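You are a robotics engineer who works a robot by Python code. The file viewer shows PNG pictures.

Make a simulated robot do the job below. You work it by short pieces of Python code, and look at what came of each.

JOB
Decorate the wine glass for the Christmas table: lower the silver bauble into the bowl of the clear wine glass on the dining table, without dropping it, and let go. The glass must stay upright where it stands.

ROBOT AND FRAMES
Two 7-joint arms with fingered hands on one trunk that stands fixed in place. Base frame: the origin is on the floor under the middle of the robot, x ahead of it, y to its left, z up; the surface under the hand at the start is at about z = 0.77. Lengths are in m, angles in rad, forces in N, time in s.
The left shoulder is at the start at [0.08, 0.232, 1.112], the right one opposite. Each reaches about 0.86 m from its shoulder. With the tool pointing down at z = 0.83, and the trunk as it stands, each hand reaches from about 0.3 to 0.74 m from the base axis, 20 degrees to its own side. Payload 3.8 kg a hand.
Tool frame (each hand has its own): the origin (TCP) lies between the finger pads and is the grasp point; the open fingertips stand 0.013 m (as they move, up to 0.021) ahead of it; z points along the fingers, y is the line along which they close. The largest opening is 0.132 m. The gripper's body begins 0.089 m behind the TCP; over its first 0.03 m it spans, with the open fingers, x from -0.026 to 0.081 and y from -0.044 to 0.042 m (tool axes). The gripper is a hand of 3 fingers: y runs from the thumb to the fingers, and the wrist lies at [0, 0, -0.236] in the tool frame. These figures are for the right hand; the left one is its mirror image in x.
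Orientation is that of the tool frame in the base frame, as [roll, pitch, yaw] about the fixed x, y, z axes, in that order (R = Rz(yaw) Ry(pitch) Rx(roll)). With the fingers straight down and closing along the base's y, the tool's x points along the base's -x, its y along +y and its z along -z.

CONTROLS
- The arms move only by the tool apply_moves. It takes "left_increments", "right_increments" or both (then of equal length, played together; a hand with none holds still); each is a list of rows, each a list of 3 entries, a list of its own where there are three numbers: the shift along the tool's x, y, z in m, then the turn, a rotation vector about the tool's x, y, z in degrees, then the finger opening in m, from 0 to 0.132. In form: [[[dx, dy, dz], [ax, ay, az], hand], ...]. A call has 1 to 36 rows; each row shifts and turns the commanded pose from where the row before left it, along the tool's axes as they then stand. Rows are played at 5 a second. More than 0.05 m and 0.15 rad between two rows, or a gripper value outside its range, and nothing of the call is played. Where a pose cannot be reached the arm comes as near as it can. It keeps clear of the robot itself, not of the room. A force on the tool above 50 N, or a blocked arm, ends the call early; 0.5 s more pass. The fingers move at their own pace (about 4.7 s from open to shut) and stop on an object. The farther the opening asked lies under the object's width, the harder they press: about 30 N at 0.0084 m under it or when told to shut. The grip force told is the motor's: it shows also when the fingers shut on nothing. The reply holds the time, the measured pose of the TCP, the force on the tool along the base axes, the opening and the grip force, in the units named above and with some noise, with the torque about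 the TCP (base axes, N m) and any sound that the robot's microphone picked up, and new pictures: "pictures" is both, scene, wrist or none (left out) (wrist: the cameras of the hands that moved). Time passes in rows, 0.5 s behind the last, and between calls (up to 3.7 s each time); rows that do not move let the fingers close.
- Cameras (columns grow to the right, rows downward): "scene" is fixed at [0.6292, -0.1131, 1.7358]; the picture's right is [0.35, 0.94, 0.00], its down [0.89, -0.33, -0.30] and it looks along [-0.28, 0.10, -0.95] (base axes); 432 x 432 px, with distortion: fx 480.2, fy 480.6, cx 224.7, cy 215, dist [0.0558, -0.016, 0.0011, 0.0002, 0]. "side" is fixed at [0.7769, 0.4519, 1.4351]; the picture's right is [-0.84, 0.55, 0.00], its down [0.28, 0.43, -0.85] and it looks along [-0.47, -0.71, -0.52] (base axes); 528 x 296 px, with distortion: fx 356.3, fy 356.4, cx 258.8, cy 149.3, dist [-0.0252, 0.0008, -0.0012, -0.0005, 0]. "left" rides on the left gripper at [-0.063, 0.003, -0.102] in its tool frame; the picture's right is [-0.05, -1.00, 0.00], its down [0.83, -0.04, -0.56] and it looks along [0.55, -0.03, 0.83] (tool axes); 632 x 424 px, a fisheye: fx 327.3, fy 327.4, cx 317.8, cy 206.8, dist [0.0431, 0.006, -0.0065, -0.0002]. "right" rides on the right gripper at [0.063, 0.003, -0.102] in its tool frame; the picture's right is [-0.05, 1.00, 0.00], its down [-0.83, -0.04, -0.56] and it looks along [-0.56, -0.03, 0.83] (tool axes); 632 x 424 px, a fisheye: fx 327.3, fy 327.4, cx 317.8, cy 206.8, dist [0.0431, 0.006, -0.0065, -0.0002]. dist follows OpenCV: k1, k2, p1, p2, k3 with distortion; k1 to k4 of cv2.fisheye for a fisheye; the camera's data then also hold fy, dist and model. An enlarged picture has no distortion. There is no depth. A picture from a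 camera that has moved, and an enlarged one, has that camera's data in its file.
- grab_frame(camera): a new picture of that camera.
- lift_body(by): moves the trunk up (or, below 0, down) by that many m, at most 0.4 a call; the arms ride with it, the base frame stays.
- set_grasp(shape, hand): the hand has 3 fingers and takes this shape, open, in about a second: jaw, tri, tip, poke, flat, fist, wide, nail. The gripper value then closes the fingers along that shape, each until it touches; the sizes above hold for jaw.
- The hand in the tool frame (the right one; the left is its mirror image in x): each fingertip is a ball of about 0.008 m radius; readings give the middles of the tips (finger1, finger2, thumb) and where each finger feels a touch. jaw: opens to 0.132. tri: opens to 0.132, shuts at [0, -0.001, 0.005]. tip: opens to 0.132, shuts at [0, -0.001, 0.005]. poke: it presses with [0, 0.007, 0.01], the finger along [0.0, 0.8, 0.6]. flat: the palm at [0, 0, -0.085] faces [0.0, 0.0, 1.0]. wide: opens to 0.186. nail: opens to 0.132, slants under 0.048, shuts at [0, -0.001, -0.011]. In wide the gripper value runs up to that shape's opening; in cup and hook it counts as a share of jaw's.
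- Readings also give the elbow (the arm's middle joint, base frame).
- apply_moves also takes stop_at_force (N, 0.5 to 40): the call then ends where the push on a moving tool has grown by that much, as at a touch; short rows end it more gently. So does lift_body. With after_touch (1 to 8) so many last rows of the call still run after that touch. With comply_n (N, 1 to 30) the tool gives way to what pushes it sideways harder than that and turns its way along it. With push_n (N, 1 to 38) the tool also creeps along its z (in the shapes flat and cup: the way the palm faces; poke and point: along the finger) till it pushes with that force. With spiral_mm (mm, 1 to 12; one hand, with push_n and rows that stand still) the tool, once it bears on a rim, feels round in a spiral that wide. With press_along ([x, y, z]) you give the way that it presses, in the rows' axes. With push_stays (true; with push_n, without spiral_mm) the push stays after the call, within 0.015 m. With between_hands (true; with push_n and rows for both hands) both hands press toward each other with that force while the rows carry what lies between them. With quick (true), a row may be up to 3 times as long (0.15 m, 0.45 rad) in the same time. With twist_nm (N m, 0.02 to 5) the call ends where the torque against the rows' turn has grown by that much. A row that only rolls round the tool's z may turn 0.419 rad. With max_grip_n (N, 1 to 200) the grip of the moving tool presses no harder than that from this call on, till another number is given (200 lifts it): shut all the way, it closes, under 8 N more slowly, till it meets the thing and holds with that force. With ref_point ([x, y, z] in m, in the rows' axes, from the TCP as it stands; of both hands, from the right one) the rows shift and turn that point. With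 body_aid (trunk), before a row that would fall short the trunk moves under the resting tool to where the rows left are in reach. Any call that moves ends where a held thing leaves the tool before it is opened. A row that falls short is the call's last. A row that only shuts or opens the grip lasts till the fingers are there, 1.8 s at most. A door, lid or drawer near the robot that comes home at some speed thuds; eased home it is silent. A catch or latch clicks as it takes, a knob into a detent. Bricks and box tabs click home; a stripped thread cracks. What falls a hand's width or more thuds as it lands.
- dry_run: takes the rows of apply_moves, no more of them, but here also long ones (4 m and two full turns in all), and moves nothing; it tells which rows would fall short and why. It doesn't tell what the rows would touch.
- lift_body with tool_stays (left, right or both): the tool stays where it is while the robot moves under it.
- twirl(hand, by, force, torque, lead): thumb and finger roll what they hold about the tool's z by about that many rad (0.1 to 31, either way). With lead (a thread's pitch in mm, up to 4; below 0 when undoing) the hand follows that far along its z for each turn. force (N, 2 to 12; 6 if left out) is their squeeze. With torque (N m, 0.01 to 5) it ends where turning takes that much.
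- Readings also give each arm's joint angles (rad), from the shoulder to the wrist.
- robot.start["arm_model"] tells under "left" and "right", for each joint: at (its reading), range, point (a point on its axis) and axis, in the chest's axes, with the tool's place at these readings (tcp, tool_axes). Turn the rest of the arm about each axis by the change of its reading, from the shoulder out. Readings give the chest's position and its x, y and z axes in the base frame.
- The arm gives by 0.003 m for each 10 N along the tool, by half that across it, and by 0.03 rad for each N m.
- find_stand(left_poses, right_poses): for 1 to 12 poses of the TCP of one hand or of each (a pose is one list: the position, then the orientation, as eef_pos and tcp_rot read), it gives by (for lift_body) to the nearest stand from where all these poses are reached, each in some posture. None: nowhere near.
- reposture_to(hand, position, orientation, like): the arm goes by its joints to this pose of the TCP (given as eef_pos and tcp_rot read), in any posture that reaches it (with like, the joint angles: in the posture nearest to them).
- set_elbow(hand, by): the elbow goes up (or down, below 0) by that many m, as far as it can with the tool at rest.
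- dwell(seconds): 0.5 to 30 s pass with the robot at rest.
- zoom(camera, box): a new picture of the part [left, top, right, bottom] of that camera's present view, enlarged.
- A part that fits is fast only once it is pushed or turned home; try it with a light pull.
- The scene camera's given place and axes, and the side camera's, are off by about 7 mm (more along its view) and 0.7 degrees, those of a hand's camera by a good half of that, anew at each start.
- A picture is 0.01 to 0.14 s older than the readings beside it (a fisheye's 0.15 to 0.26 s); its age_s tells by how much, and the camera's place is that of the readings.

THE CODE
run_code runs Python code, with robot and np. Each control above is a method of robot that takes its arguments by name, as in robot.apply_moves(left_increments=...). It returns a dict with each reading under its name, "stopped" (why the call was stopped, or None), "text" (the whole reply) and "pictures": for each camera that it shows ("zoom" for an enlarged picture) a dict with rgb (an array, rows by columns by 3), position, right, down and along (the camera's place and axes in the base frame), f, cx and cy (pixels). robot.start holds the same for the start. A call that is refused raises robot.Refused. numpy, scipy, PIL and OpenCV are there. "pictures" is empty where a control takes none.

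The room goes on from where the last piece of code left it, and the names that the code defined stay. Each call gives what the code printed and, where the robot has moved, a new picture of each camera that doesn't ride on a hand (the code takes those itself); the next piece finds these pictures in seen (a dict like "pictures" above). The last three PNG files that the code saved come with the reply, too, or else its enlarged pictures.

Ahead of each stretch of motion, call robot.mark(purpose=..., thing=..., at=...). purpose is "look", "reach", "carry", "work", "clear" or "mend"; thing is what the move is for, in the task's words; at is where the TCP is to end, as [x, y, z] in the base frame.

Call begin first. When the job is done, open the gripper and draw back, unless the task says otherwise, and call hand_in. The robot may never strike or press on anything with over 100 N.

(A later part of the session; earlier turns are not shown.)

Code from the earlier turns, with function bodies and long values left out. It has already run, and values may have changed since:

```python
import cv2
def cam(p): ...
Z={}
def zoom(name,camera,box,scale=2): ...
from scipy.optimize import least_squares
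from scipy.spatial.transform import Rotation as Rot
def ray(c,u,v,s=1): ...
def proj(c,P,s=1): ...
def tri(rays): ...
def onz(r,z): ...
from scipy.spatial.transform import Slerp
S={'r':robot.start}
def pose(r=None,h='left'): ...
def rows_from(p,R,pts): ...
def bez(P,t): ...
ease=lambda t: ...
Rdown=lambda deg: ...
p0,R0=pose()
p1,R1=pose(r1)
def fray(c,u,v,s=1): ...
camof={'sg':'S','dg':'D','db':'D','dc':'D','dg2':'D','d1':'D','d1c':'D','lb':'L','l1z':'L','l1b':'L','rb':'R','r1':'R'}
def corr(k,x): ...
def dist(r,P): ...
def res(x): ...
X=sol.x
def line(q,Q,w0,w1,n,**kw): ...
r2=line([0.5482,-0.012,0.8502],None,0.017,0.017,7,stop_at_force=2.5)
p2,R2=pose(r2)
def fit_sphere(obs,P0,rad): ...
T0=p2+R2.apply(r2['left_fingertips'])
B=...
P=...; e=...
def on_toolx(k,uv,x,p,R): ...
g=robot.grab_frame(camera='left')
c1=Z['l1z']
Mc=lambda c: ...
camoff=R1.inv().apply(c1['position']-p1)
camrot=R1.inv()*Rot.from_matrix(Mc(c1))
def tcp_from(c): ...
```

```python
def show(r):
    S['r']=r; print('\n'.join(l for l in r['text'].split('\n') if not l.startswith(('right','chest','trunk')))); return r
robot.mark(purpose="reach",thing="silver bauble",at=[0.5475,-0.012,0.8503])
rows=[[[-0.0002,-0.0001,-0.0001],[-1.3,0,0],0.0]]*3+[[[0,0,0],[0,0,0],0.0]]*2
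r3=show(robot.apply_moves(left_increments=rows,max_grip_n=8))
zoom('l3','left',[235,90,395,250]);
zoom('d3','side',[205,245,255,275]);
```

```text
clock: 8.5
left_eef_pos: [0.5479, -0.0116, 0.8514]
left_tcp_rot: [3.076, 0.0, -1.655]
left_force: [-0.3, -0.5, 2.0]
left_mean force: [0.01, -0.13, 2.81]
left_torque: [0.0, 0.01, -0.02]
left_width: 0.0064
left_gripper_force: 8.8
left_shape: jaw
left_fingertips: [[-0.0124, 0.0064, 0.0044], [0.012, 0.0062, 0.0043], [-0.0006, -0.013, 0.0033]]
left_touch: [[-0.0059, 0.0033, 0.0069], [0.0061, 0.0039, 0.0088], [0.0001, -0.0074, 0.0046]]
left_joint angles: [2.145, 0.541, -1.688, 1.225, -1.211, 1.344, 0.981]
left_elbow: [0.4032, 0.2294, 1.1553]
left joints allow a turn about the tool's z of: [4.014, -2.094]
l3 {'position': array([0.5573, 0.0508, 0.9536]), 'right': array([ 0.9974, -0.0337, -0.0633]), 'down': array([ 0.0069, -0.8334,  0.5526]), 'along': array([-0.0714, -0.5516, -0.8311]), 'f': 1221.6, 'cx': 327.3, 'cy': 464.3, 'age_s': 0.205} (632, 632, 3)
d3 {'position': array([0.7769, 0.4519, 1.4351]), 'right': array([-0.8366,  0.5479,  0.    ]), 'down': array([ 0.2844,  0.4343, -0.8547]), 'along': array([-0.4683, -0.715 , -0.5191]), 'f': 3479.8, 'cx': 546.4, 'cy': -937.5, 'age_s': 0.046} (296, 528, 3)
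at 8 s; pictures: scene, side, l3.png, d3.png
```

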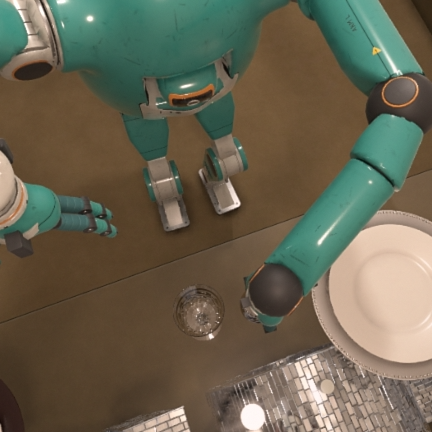

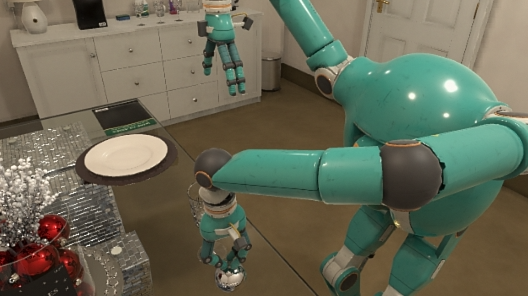

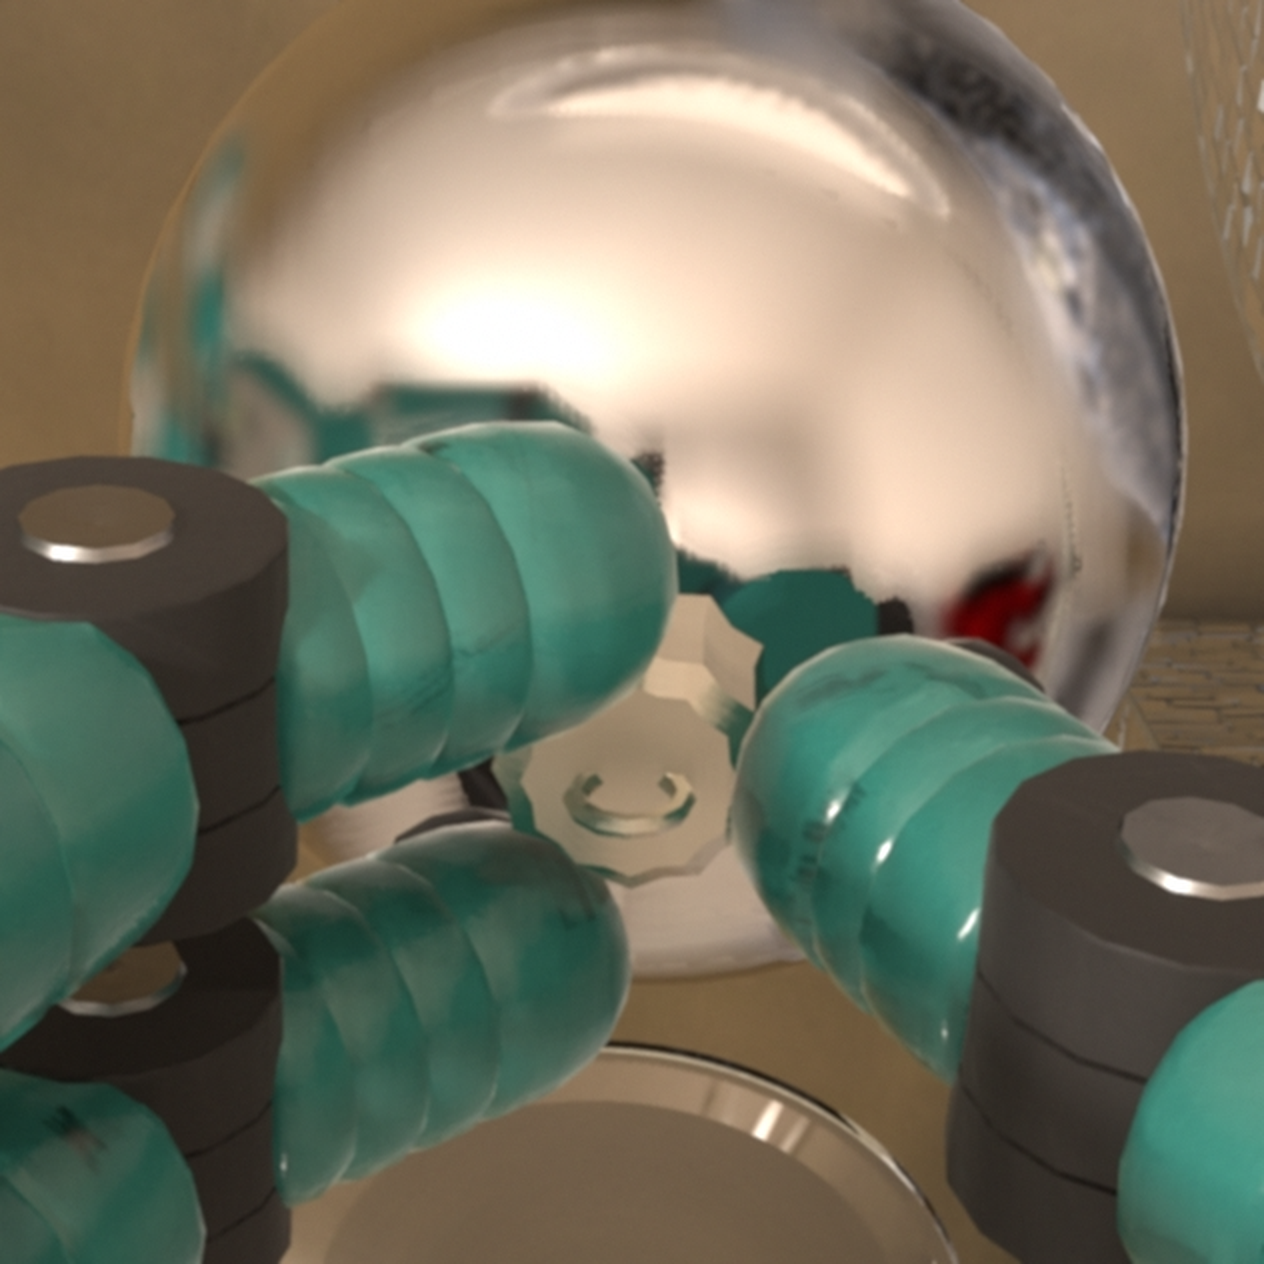

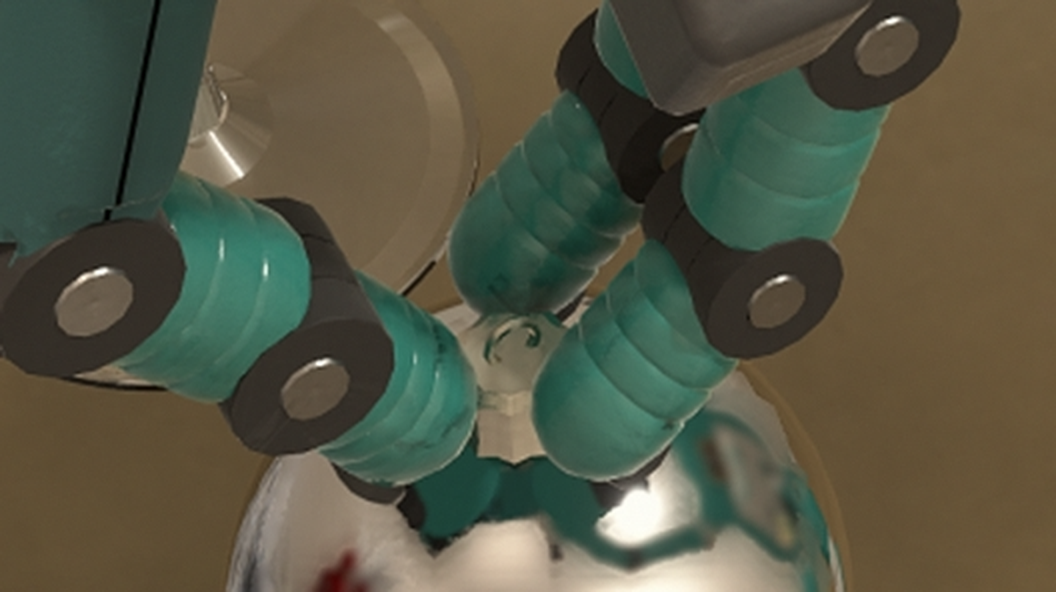

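```python
robot.mark(purpose="carry",thing="silver bauble",at=[0.537,-0.12,1.06])
r4=line([0.5479,-0.0116,0.8635],None,0,0,4)
zoom('l4','left',[235,90,395,250]);
zoom('d4','side',[190,235,265,296]);
```

```text
clock: 9.6
left_eef_pos: [0.55, -0.0112, 0.8617]
left_tcp_rot: [3.076, 0.0, -1.655]
left_force: [0.0, 0.1, 0.5]
left_torque: [-0.02, 0.0, 0.01]
left_width: 0.0056
left_gripper_force: 8.0
left_shape: jaw
left_fingertips: [[-0.0121, 0.005, 0.0033], [0.012, 0.0062, 0.0043], [-0.0006, -0.013, 0.0033]]
left_touch: [[-0.0058, 0.0032, 0.0053], [0.0055, 0.0028, 0.0054], [0.0002, -0.0061, 0.005]]
left_joint angles: [2.161, 0.548, -1.681, 1.225, -1.203, 1.361, 0.977]
left_elbow: [0.404, 0.2312, 1.1622]
left joints allow a turn about the tool's z of: [4.014, -2.094]
l4 {'position': array([0.5582, 0.0509, 0.9637]), 'right': array([ 0.9974, -0.0333, -0.064 ]), 'down': array([ 0.0074, -0.835 ,  0.5502]), 'along': array([-0.0718, -0.5492, -0.8326]), 'f': 1221.6, 'cx': 327.3, 'cy': 464.3, 'age_s': 0.187} (632, 632, 3)
d4 {'position': array([0.7769, 0.4519, 1.4351]), 'right': array([-0.8366,  0.5479,  0.    ]), 'down': array([ 0.2844,  0.4343, -0.8547]), 'along': array([-0.4683, -0.715 , -0.5191]), 'f': 1708.9, 'cx': 414.8, 'cy': -412.1, 'age_s': 0.028} (296, 528, 3)
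at 10 s; pictures: scene, side, l4.png, d4.png
```

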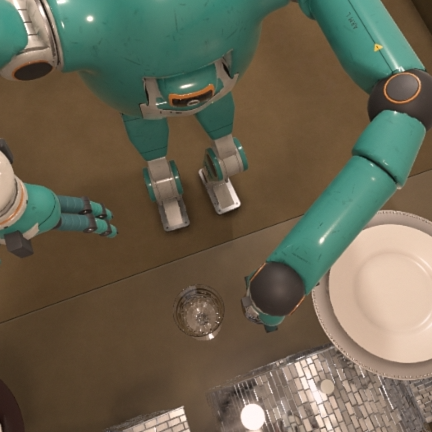

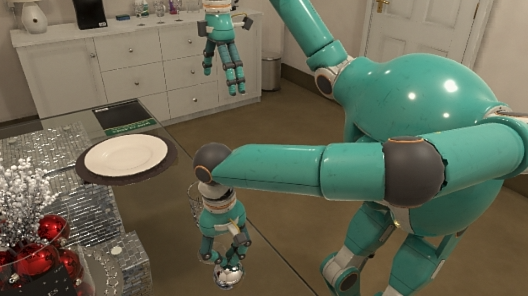

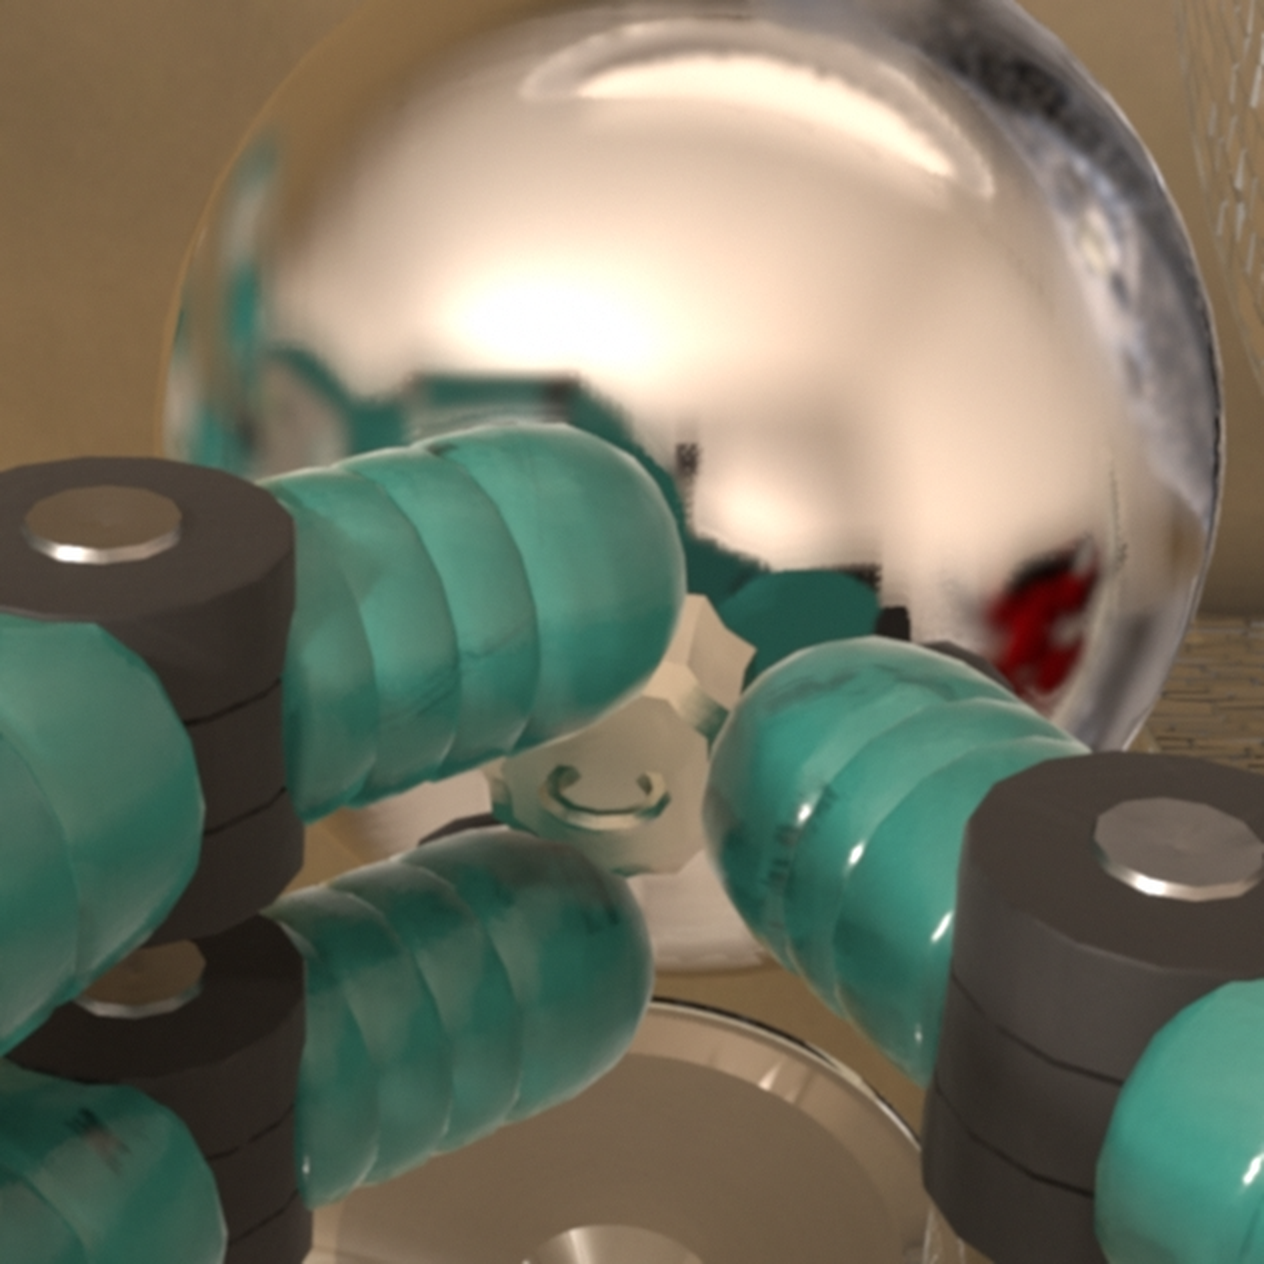

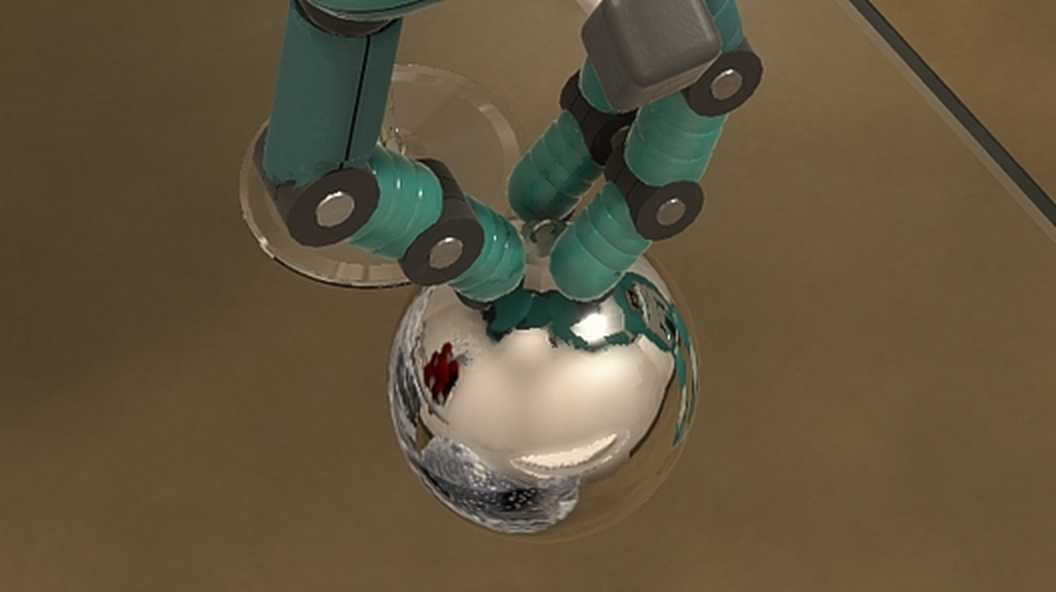

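```python
r5=show(robot.dwell(seconds=1.0))
zoom('l5','left',[235,90,395,250]);
def shift(a,b,box):
    l,t,rr,bb=[v//2 for v in box]
    A=cv2.cvtColor(Z[a]['rgb'],cv2.COLOR_RGB2GRAY);B=cv2.cvtColor(Z[b]['rgb'],cv2.COLOR_RGB2GRAY)
    p=np.array([[[(l+rr)/2,(t+bb)/2]]],np.float32)
    q,_,_=cv2.calcOpticalFlowPyrLK(A,B,p,None,winSize=(rr-l,bb-t),maxLevel=2); return 2*(q-p)[0,0]
boxes={'loop':(540,760,670,835),'edge':(1150,380,1230,520),'thumb':(1090,790,1260,900),'finger':(20,480,190,570),'refl':(520,20,1000,200)}
for k,b in boxes.items(): print(k,shift('l4','l5',b))
```

```text
clock: 10.6
left_eef_pos: [0.5501, -0.0114, 0.8616]
left_tcp_rot: [3.079, 0.0, -1.654]
left_force: [-0.8, 0.2, -0.2]
left_mean force: [0.14, -0.06, -0.23]
left_torque: [0.04, 0.04, -0.01]
left_width: 0.0056
left_gripper_force: 8.3
left_shape: jaw
left_fingertips: [[-0.0121, 0.005, 0.0033], [0.012, 0.0062, 0.0043], [-0.0006, -0.013, 0.0033]]
left_touch: [[-0.0056, 0.0039, 0.0066], [0.0049, 0.0032, 0.0059], [0.0004, -0.0061, 0.0056]]
left_joint angles: [2.161, 0.548, -1.681, 1.225, -1.203, 1.361, 0.977]
left_elbow: [0.4006, 0.2285, 1.1617]
l5 {'position': array([0.5582, 0.0507, 0.9635]), 'right': array([ 0.9974, -0.0331, -0.0637]), 'down': array([ 0.0074, -0.8349,  0.5504]), 'along': array([-0.0715, -0.5494, -0.8325]), 'f': 1221.6, 'cx': 327.3, 'cy': 464.3, 'age_s': 0.186} (632, 632, 3)
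loop [ 0.0989 -0.0575]
edge [ 1.0416 -2.1023]
thumb [-0.0839  0.0331]
finger [-0.0655 -0.0055]
refl [-0.3619 -0.9583]
at 11 s; pictures: scene, side, l5.png
```

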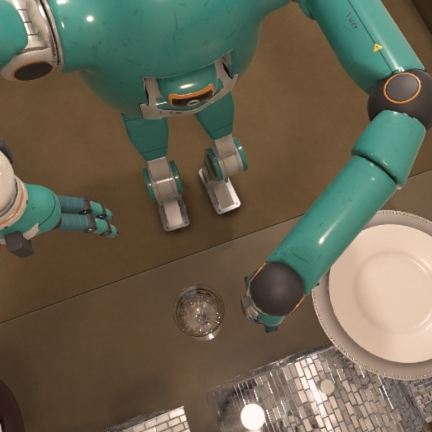

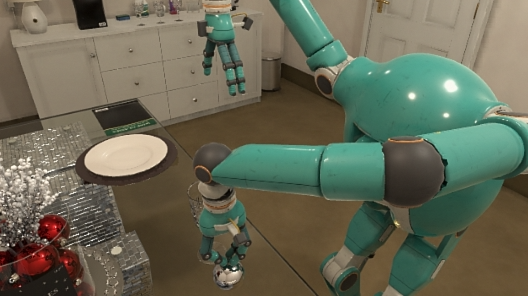

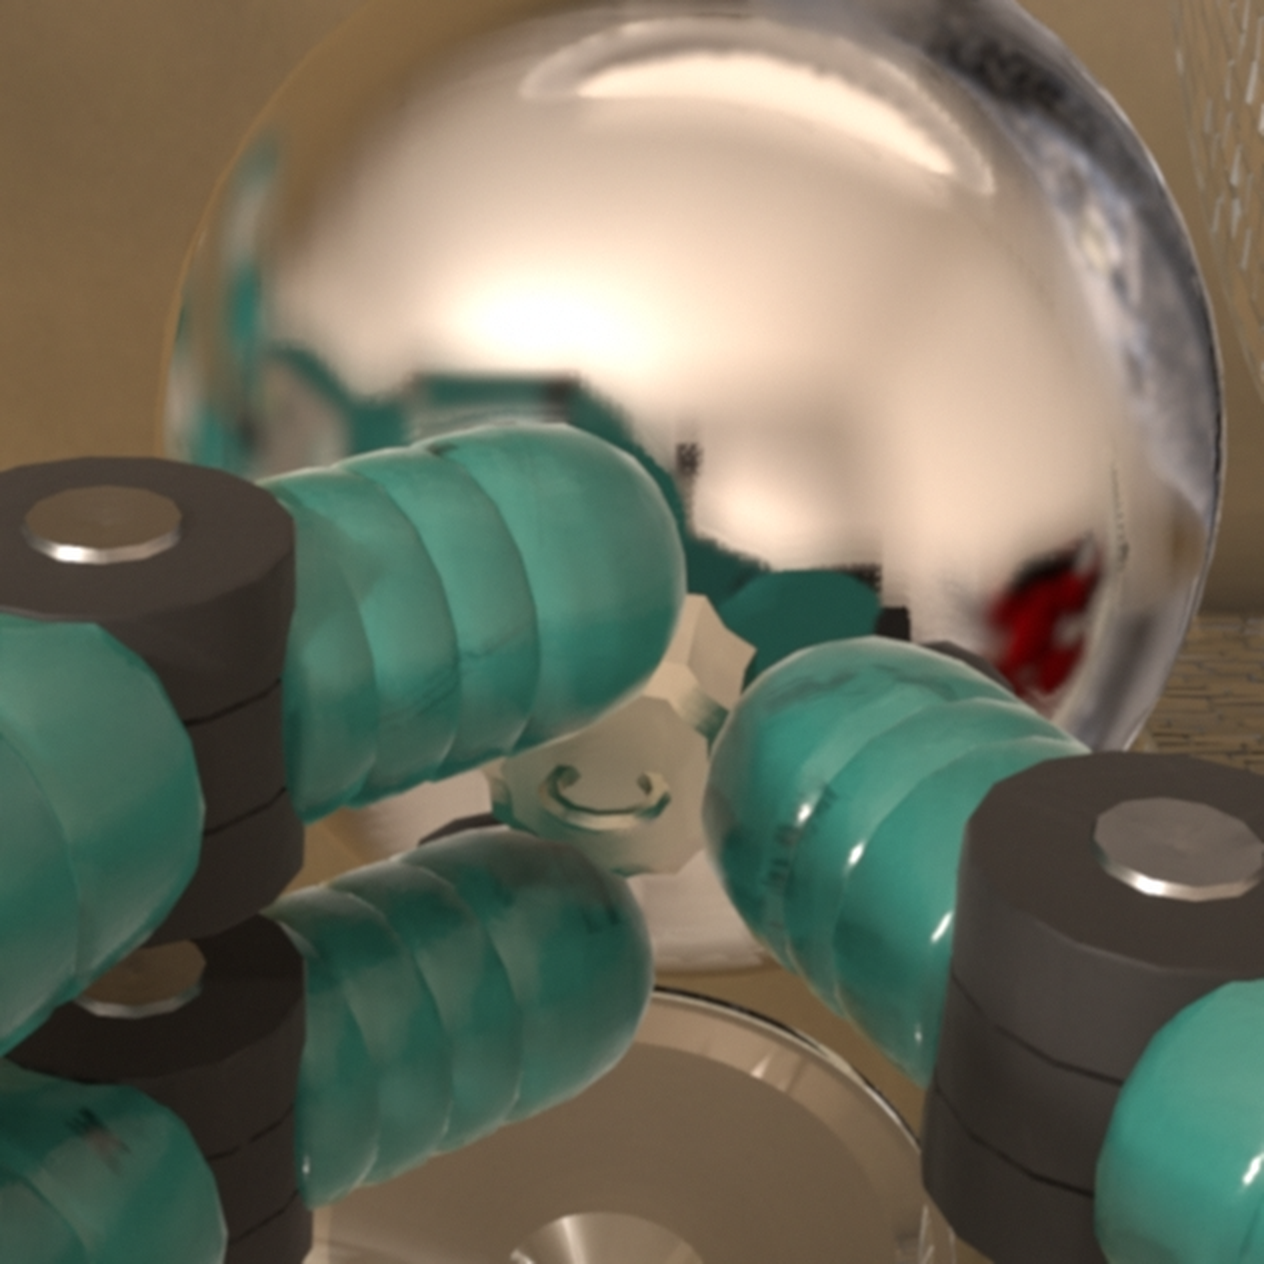

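```python
camof.update(l5='L',d4='D',l3='L',d3='D')
def ball_in_tool(k,ps):
    B,e=fit_sphere([(k,ps)],corr(k,X)['position']+0.155*corr(k,X)['along'],X[31]); q,Q=tcp_from(Z[k]); return Q.inv().apply(B-q),e
Bt,e=ball_in_tool('l5',[(150,430),(1227,420),(680,976),(345,0),(1020,0),(1130,745),(1150,140),(200,200),(345,850)]); print(Bt,e)
q5,Q5=tcp_from(Z['l5'])
fd=on_toolx('l5',(103,518),-.0197,q5,Q5); td=on_toolx('l5',(1182,840),-.0099,q5,Q5); print(fd,td)
p5,R5=pose(r5)
print(on_toolx('d4',(671,211),-.0197,p5,R5),on_toolx('d4',(446,253),-.0099,p5,R5),on_toolx('d4',(726,84),-.0205,p5,R5),on_toolx('d4',(335,208),-.011,p5,R5))
chain_f=np.array([[.012,.006,.004],[.012,fd[1],-.0095],[.012,.0372,-.040]]); chain_t=np.array([[0,-.013,.0035],[0,td[1],-.0155],[0,-.0445,-.0425]])
def samples(ch,r0,r1): 
    t=np.linspace(0,1,30)[:,None]; return np.r_[ch[0]*(1-t)+ch[1]*t,ch[1]*(1-t)+ch[2]*t],np.linspace(r0,r1,60)
def maxdepth(tilt,op=0):
    out=[]
    for ch,ra,rb,sg in ((chain_f,.008,.0095,1),(chain_t,.0087,.0105,-1)):
        P,rad=samples(ch,ra,rb); P=Rot.from_euler('x',tilt,degrees=True).apply(P+[0,sg*op/2,0]-Bt)
        for d in np.arange(.03,.1,.0002):
            if (np.hypot(np.hypot(P[:,0],P[:,1])-.040,-P[:,2]-(d-.001))-rad-.001).min()<0: break
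        out.append(round(d,4))
    return out
for t in (-8,-6,-4,-2,0,2): print(t,maxdepth(t),maxdepth(t,.005),maxdepth(t,.008))
```

```text
[-0.0023 -0.0044  0.043 ] 0.2740409291472068
[-0.0197  0.0224 -0.0087] [-0.0099 -0.0247 -0.0158]
[-0.0197  0.0235 -0.012 ] [-0.0099 -0.023  -0.018 ] [-0.0205  0.0385 -0.0426] [-0.011  -0.044  -0.0459]
-8 [np.float64(0.0766), np.float64(0.0528)] [np.float64(0.0698), np.float64(0.05)] [np.float64(0.0658), np.float64(0.0484)]
-6 [np.float64(0.0686), np.float64(0.0562)] [np.float64(0.0626), np.float64(0.0532)] [np.float64(0.0588), np.float64(0.0516)]
-4 [np.float64(0.062), np.float64(0.0596)] [np.float64(0.0564), np.float64(0.0566)] [np.float64(0.053), np.float64(0.0548)]
-2 [np.float64(0.0562), np.float64(0.0634)] [np.float64(0.051), np.float64(0.0604)] [np.float64(0.0488), np.float64(0.0586)]
0 [np.float64(0.0512), np.float64(0.0676)] [np.float64(0.0472), np.float64(0.0644)] [np.float64(0.046), np.float64(0.0626)]
2 [np.float64(0.0472), np.float64(0.0722)] [np.float64(0.0448), np.float64(0.0688)] [np.float64(0.0436), np.float64(0.0668)]
at 11 s; pictures: none, as the robot has not moved
```

```python
G=np.array([X[24],X[25],X[26]]); p,R=pose()
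goal=G+[0,0,0.044]-R.apply(Bt); print(goal)
N=18
path=[bez([p,p+[0,0,0.17],goal+[0.006,0.075,0.045],goal+[0,0,0.02],goal],ease(i/N)) for i in range(1,N+1)]
cl=[np.hypot(np.linalg.norm((q+R.apply(Bt)-G)[:2])-.041,(q+R.apply(Bt)-G)[2])-.0345 for q in path]
print(np.c_[np.array(path),cl])
assert min(cl)>0.014
robot.mark(purpose="carry",thing="silver bauble",at=goal.round(4).tolist())
r6=show(robot.apply_moves(left_increments=rows_from(p,R,[(q,R,0) for q in path])))
zoom('d6','side',[165,140,245,215]);
zoom('l6','left',[215,30,415,230]);
zoom('r6','right',[410,150,510,275]);
```

```text
[ 0.5352 -0.1218  1.0514]
[[ 0.5501 -0.0114  0.8667  0.1228]
 [ 0.5501 -0.0116  0.8815  0.1096]
 [ 0.5499 -0.0124  0.9043  0.0898]
 [ 0.5494 -0.0143  0.9326  0.0662]
 [ 0.5487 -0.0181  0.9634  0.0428]
 [ 0.5475 -0.0245  0.9934  0.0243]
 [ 0.5459 -0.0336  1.0201  0.015 ]
 [ 0.544  -0.0454  1.0415  0.015 ]
 [ 0.5421 -0.0591  1.0565  0.0193]
 [ 0.5402 -0.0738  1.0652  0.0237]
 [ 0.5385 -0.088   1.0684  0.0269]
 [ 0.5372 -0.1003  1.0677  0.0288]
 [ 0.5362 -0.1099  1.0646  0.0296]
 [ 0.5356 -0.1163  1.0606  0.0295]
 [ 0.5353 -0.1199  1.0568  0.0285]
 [ 0.5352 -0.1214  1.0539  0.0272]
 [ 0.5352 -0.1217  1.052   0.0261]
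 [ 0.5352 -0.1218  1.0514  0.0256]]
clock: 14.7
left_eef_pos: [0.5349, -0.1218, 1.0518]
left_tcp_rot: [3.079, 0.0, -1.654]
left_force: [-0.3, -0.7, -0.2]
left_torque: [0.01, 0.0, 0.0]
left_width: 0.0056
left_gripper_force: 8.0
left_shape: jaw
left_fingertips: [[-0.0121, 0.005, 0.0033], [0.012, 0.0062, 0.0043], [-0.0006, -0.013, 0.0033]]
left_touch: [[-0.005, 0.0029, 0.0064], [0.0065, 0.0024, 0.0054], [-0.0012, -0.0063, 0.0049]]
left_joint angles: [2.459, 0.157, -1.538, 0.517, -1.061, 1.791, 0.822]
left_elbow: [0.3475, 0.0898, 1.2226]
left joints allow a turn about the tool's z of: [3.84, -2.269]
d6 {'position': array([0.7769, 0.4519, 1.4351]), 'right': array([-0.8366,  0.5479,  0.    ]), 'down': array([ 0.2844,  0.4343, -0.8547]), 'along': array([-0.4683, -0.715 , -0.5191]), 'f': 1402.9, 'cx': 476.2, 'cy': 36.6, 'age_s': 0.039} (296, 528, 3)
l6 {'position': array([ 0.5454, -0.0588,  1.1531]), 'right': array([ 0.9975, -0.0324, -0.062 ]), 'down': array([ 0.0071, -0.8347,  0.5506]), 'along': array([-0.0697, -0.5498, -0.8324]), 'f': 917.4, 'cx': 325.2, 'cy': 562.0, 'age_s': 0.199} (632, 632, 3)
r6 {'position': array([ 0.353 , -0.2619,  1.2435]), 'right': array([0.0517, 0.9986, 0.0004]), 'down': array([ 0.8297, -0.0433,  0.5565]), 'along': array([ 0.5558, -0.0284, -0.8308]), 'f': 1470.5, 'cx': -383.2, 'cy': 286.3, 'age_s': 0.236} (632, 632, 3)
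at 15 s; pictures: scene, side, d6.png, l6.png, r6.png
```

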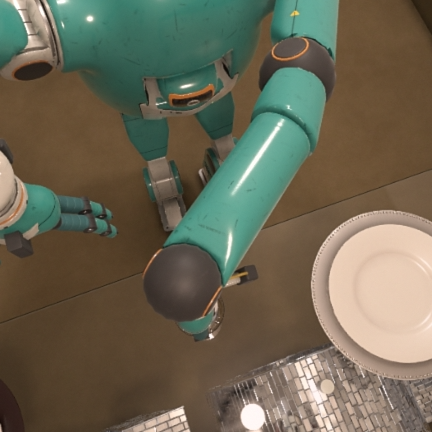

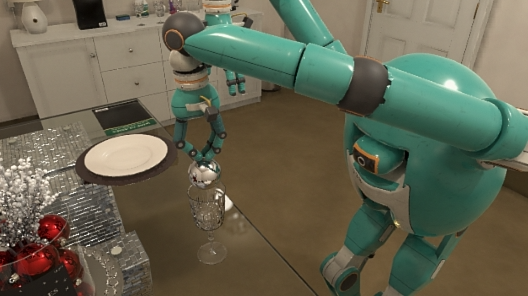

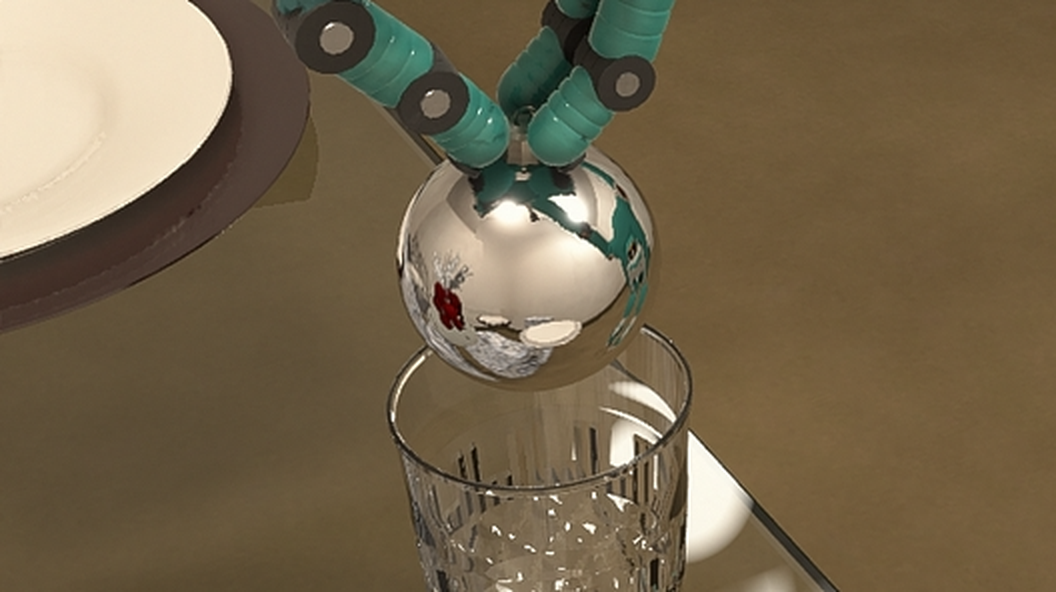

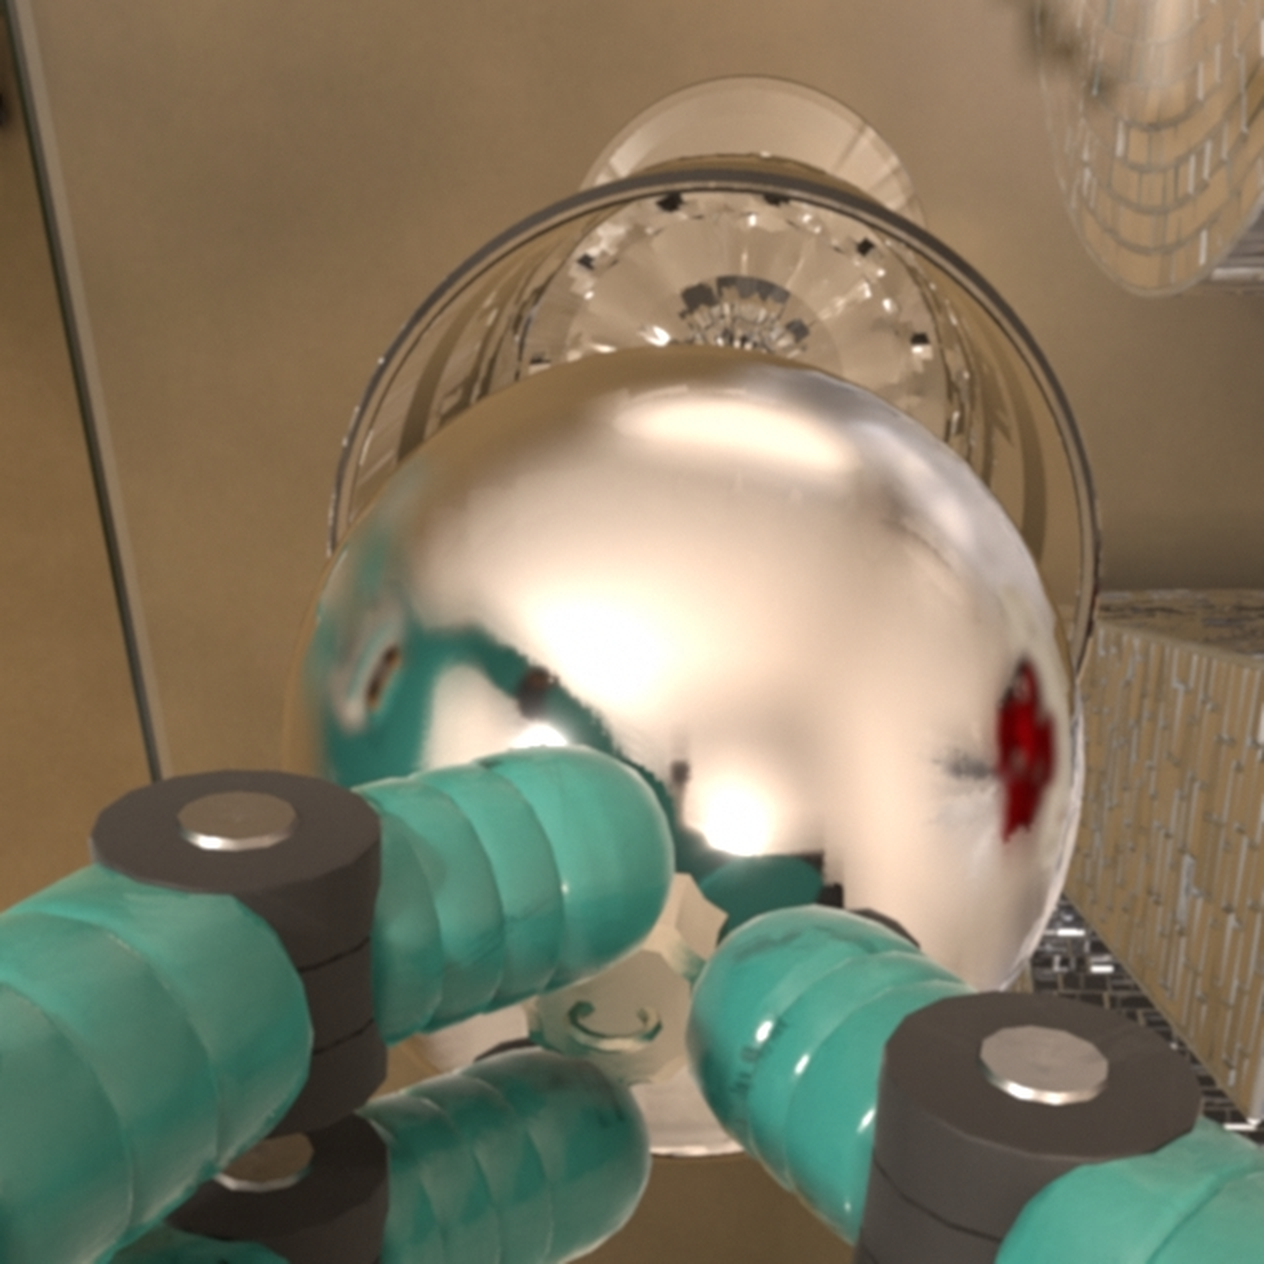

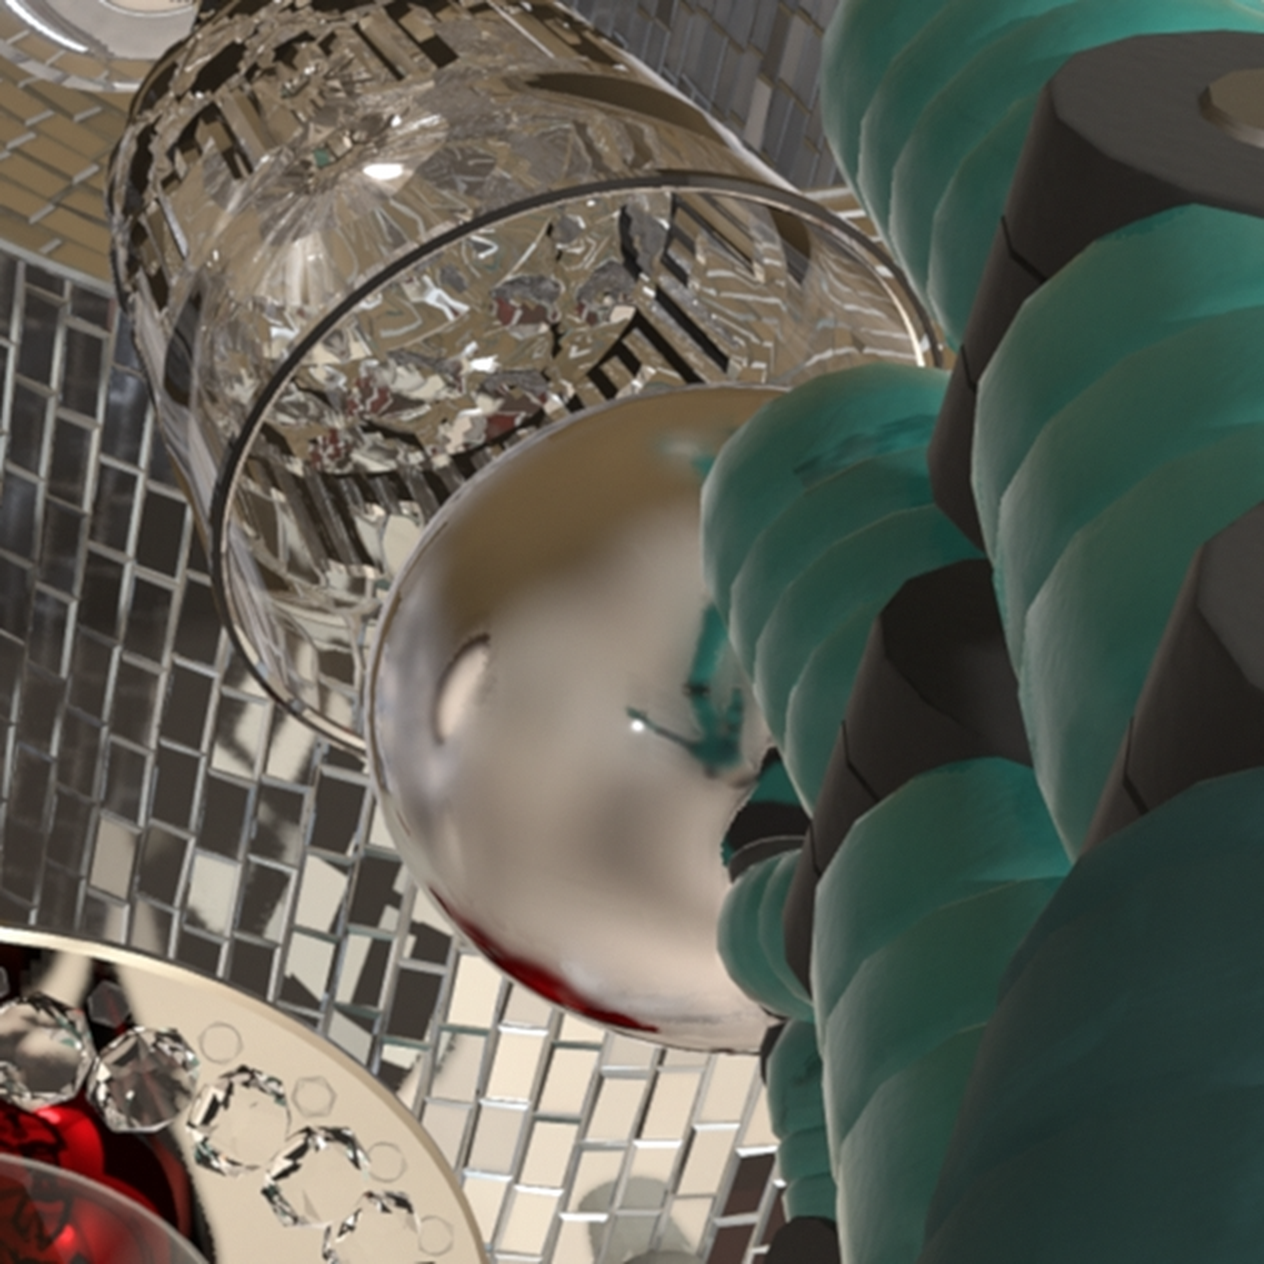

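```python
camof.update(l6='L',d6='D',r6='R')
b6=[('l6',[(280,760),(1086,760),(675,345),(690,1161),(400,467),(960,457),(1030,975),(330,555),(1045,590),(430,1076)]),
    ('d6',[(394,260),(662,255),(530,391),(432,352),(624,354),(432,171),(620,166)]),
    ('r6',[(365,710),(745,383),(500,455),(400,570),(450,920),(600,1024),(750,1054),(600,405)])]
g6={'l6':[(710,167),(1101,540),(328,540),(440,284),(990,286),(365,390),(1066,400),(580,192),(860,197),(1085,660)],
 'd6':[(387,412),(693,385),(520,493),(440,477),(640,462),(420,350),(660,332)],
 'r6':[(208,530),(665,171),(400,257),(260,395),(860,230),(940,345),(290,712),(520,195)]}
def fit_rim(obs):
    s=least_squares(lambda x:[(np.linalg.norm(onz(ray(corr(k,X),*p,2),x[2])[:2]-x[:2])-x[3])*1000 for k,ps in obs.items() for p in ps],np.r_[G,.041],x_scale=.001); return s.x,np.abs(s.fun).max()
def fit_ball(obs,P0):
    s=least_squares(lambda P:[(dist(ray(corr(k,X),*p,2),P[:3])-P[3])*1000 for k,ps in obs for p in ps],np.r_[P0,.034],x_scale=.001); return s.x,np.abs(s.fun).max()
for ks in (('l6','d6','r6'),('d6','r6'),('l6','r6'),('l6','d6')):
    b,e=fit_ball([o for o in b6 if o[0] in ks],G+[0,0,.044]); g,e2=fit_rim({k:g6[k] for k in ks}); print(ks,b,g,(b-g)[:3],round(e,2),round(e2,2))
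g,_=fit_rim(g6)
print('inner',[np.linalg.norm(onz(ray(corr('l6',X),*p,2),g[2]-.001)[:2]-g[:2]).round(4) for p in [(712,192),(1081,540),(352,500)]])
axd=g[:2]
for u,v in [(231,5),(246,100),(268,200),(293,300),(305,345),(333,410),(818,20),(815,150),(808,250),(797,340),(778,395)]:
    o,d=ray(corr('dg2',X),u,v,2); t=((axd-o[:2])@d[:2])/(d[:2]@d[:2]); q=o+t*d
    print(round(g[2]-q[2],4), round(np.linalg.norm(q[:2]-axd),4))
```

```text
('l6', 'd6', 'r6') [ 0.5373 -0.1203  1.0076  0.0344] [ 0.538  -0.1194  0.9644  0.0413] [-0.0007 -0.0009  0.0432] 1.42 1.45
('d6', 'r6') [ 0.5365 -0.1203  1.0079  0.0345] [ 0.5371 -0.1196  0.9643  0.0411] [-0.0006 -0.0007  0.0436] 0.47 0.39
('l6', 'r6') [ 0.5378 -0.1204  1.0069  0.0344] [ 0.5388 -0.1191  0.9623  0.0412] [-0.001  -0.0014  0.0445] 1.22 0.75
('l6', 'd6') [ 0.5376 -0.1198  1.0086  0.0343] [ 0.5386 -0.1184  0.9656  0.0407] [-0.001  -0.0015  0.043 ] 1.22 1.09
inner [np.float64(0.0393), np.float64(0.0404), np.float64(0.0379)]
0.0202 0.0378
0.0364 0.0374
0.0541 0.0363
0.0723 0.0347
0.0806 0.0338
0.0933 0.0312
0.0341 0.0386
0.0568 0.0371
0.0746 0.0353
0.091 0.033
0.1011 0.0298
at 15 s; pictures: none, as the robot has not moved
```

```python
p6,R6=pose(r6)
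robot.mark(purpose="carry",thing="silver bauble",at=[0.5356,-0.1209,0.955])
ds=[.003]+[.005]*13+[.003]
pts=[(p6+[0.0007*min(1,(i+1)/4),0.0009*min(1,(i+1)/4),-z],R6,0) for i,z in enumerate(np.cumsum(ds))]
r7=show(robot.apply_moves(left_increments=rows_from(p6,R6,pts),stop_at_force=1.3))
zoom('d7','side',[170,160,245,230]);
zoom('l7','left',[190,40,440,290]);
zoom('r7','right',[400,130,505,245]);
```

```text
clock: 18.2
left_eef_pos: [0.5338, -0.1208, 0.9879]
left_tcp_rot: [3.079, 0.0, -1.654]
left_force: [-0.5, 0.0, 0.4]
left_torque: [-0.02, 0.01, -0.03]
left_width: 0.0057
left_gripper_force: 7.9
left_shape: jaw
left_fingertips: [[-0.0121, 0.005, 0.0033], [0.012, 0.0062, 0.0043], [-0.0006, -0.013, 0.0033]]
left_touch: [[-0.0061, 0.0028, 0.0054], [0.0065, 0.0024, 0.006], [-0.0001, -0.0065, 0.0049]]
left_joint angles: [2.363, 0.227, -1.559, 0.75, -1.093, 1.642, 0.925]
left_elbow: [0.3671, 0.1158, 1.201]
left joints allow a turn about the tool's z of: [3.84, -2.094]
stopped in row 15 (left hand): the force on the tool changed by as much as was asked; the commanded pose now lies on the row's line, as far along as the tool got
d7 {'position': array([0.7769, 0.4519, 1.4351]), 'right': array([-0.8366,  0.5479,  0.    ]), 'down': array([ 0.2844,  0.4343, -0.8547]), 'along': array([-0.4683, -0.715 , -0.5191]), 'f': 1500.9, 'cx': 480.5, 'cy': -45.1, 'age_s': 0.018} (296, 528, 3)
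l7 {'position': array([ 0.5447, -0.059 ,  1.0897]), 'right': array([ 0.9975, -0.0331, -0.0637]), 'down': array([ 0.0075, -0.8343,  0.5513]), 'along': array([-0.0713, -0.5503, -0.8318]), 'f': 729.2, 'cx': 323.7, 'cy': 428.2, 'age_s': 0.211} (632, 632, 3)
r7 {'position': array([ 0.3529, -0.2619,  1.2434]), 'right': array([0.0517, 0.9986, 0.0002]), 'down': array([ 0.8298, -0.0432,  0.5563]), 'along': array([ 0.5555, -0.0286, -0.831 ]), 'f': 1605.7, 'cx': -406.9, 'cy': 423.8, 'age_s': 0.249} (632, 632, 3)
at 18 s; pictures: scene, side, d7.png, l7.png, r7.png
```

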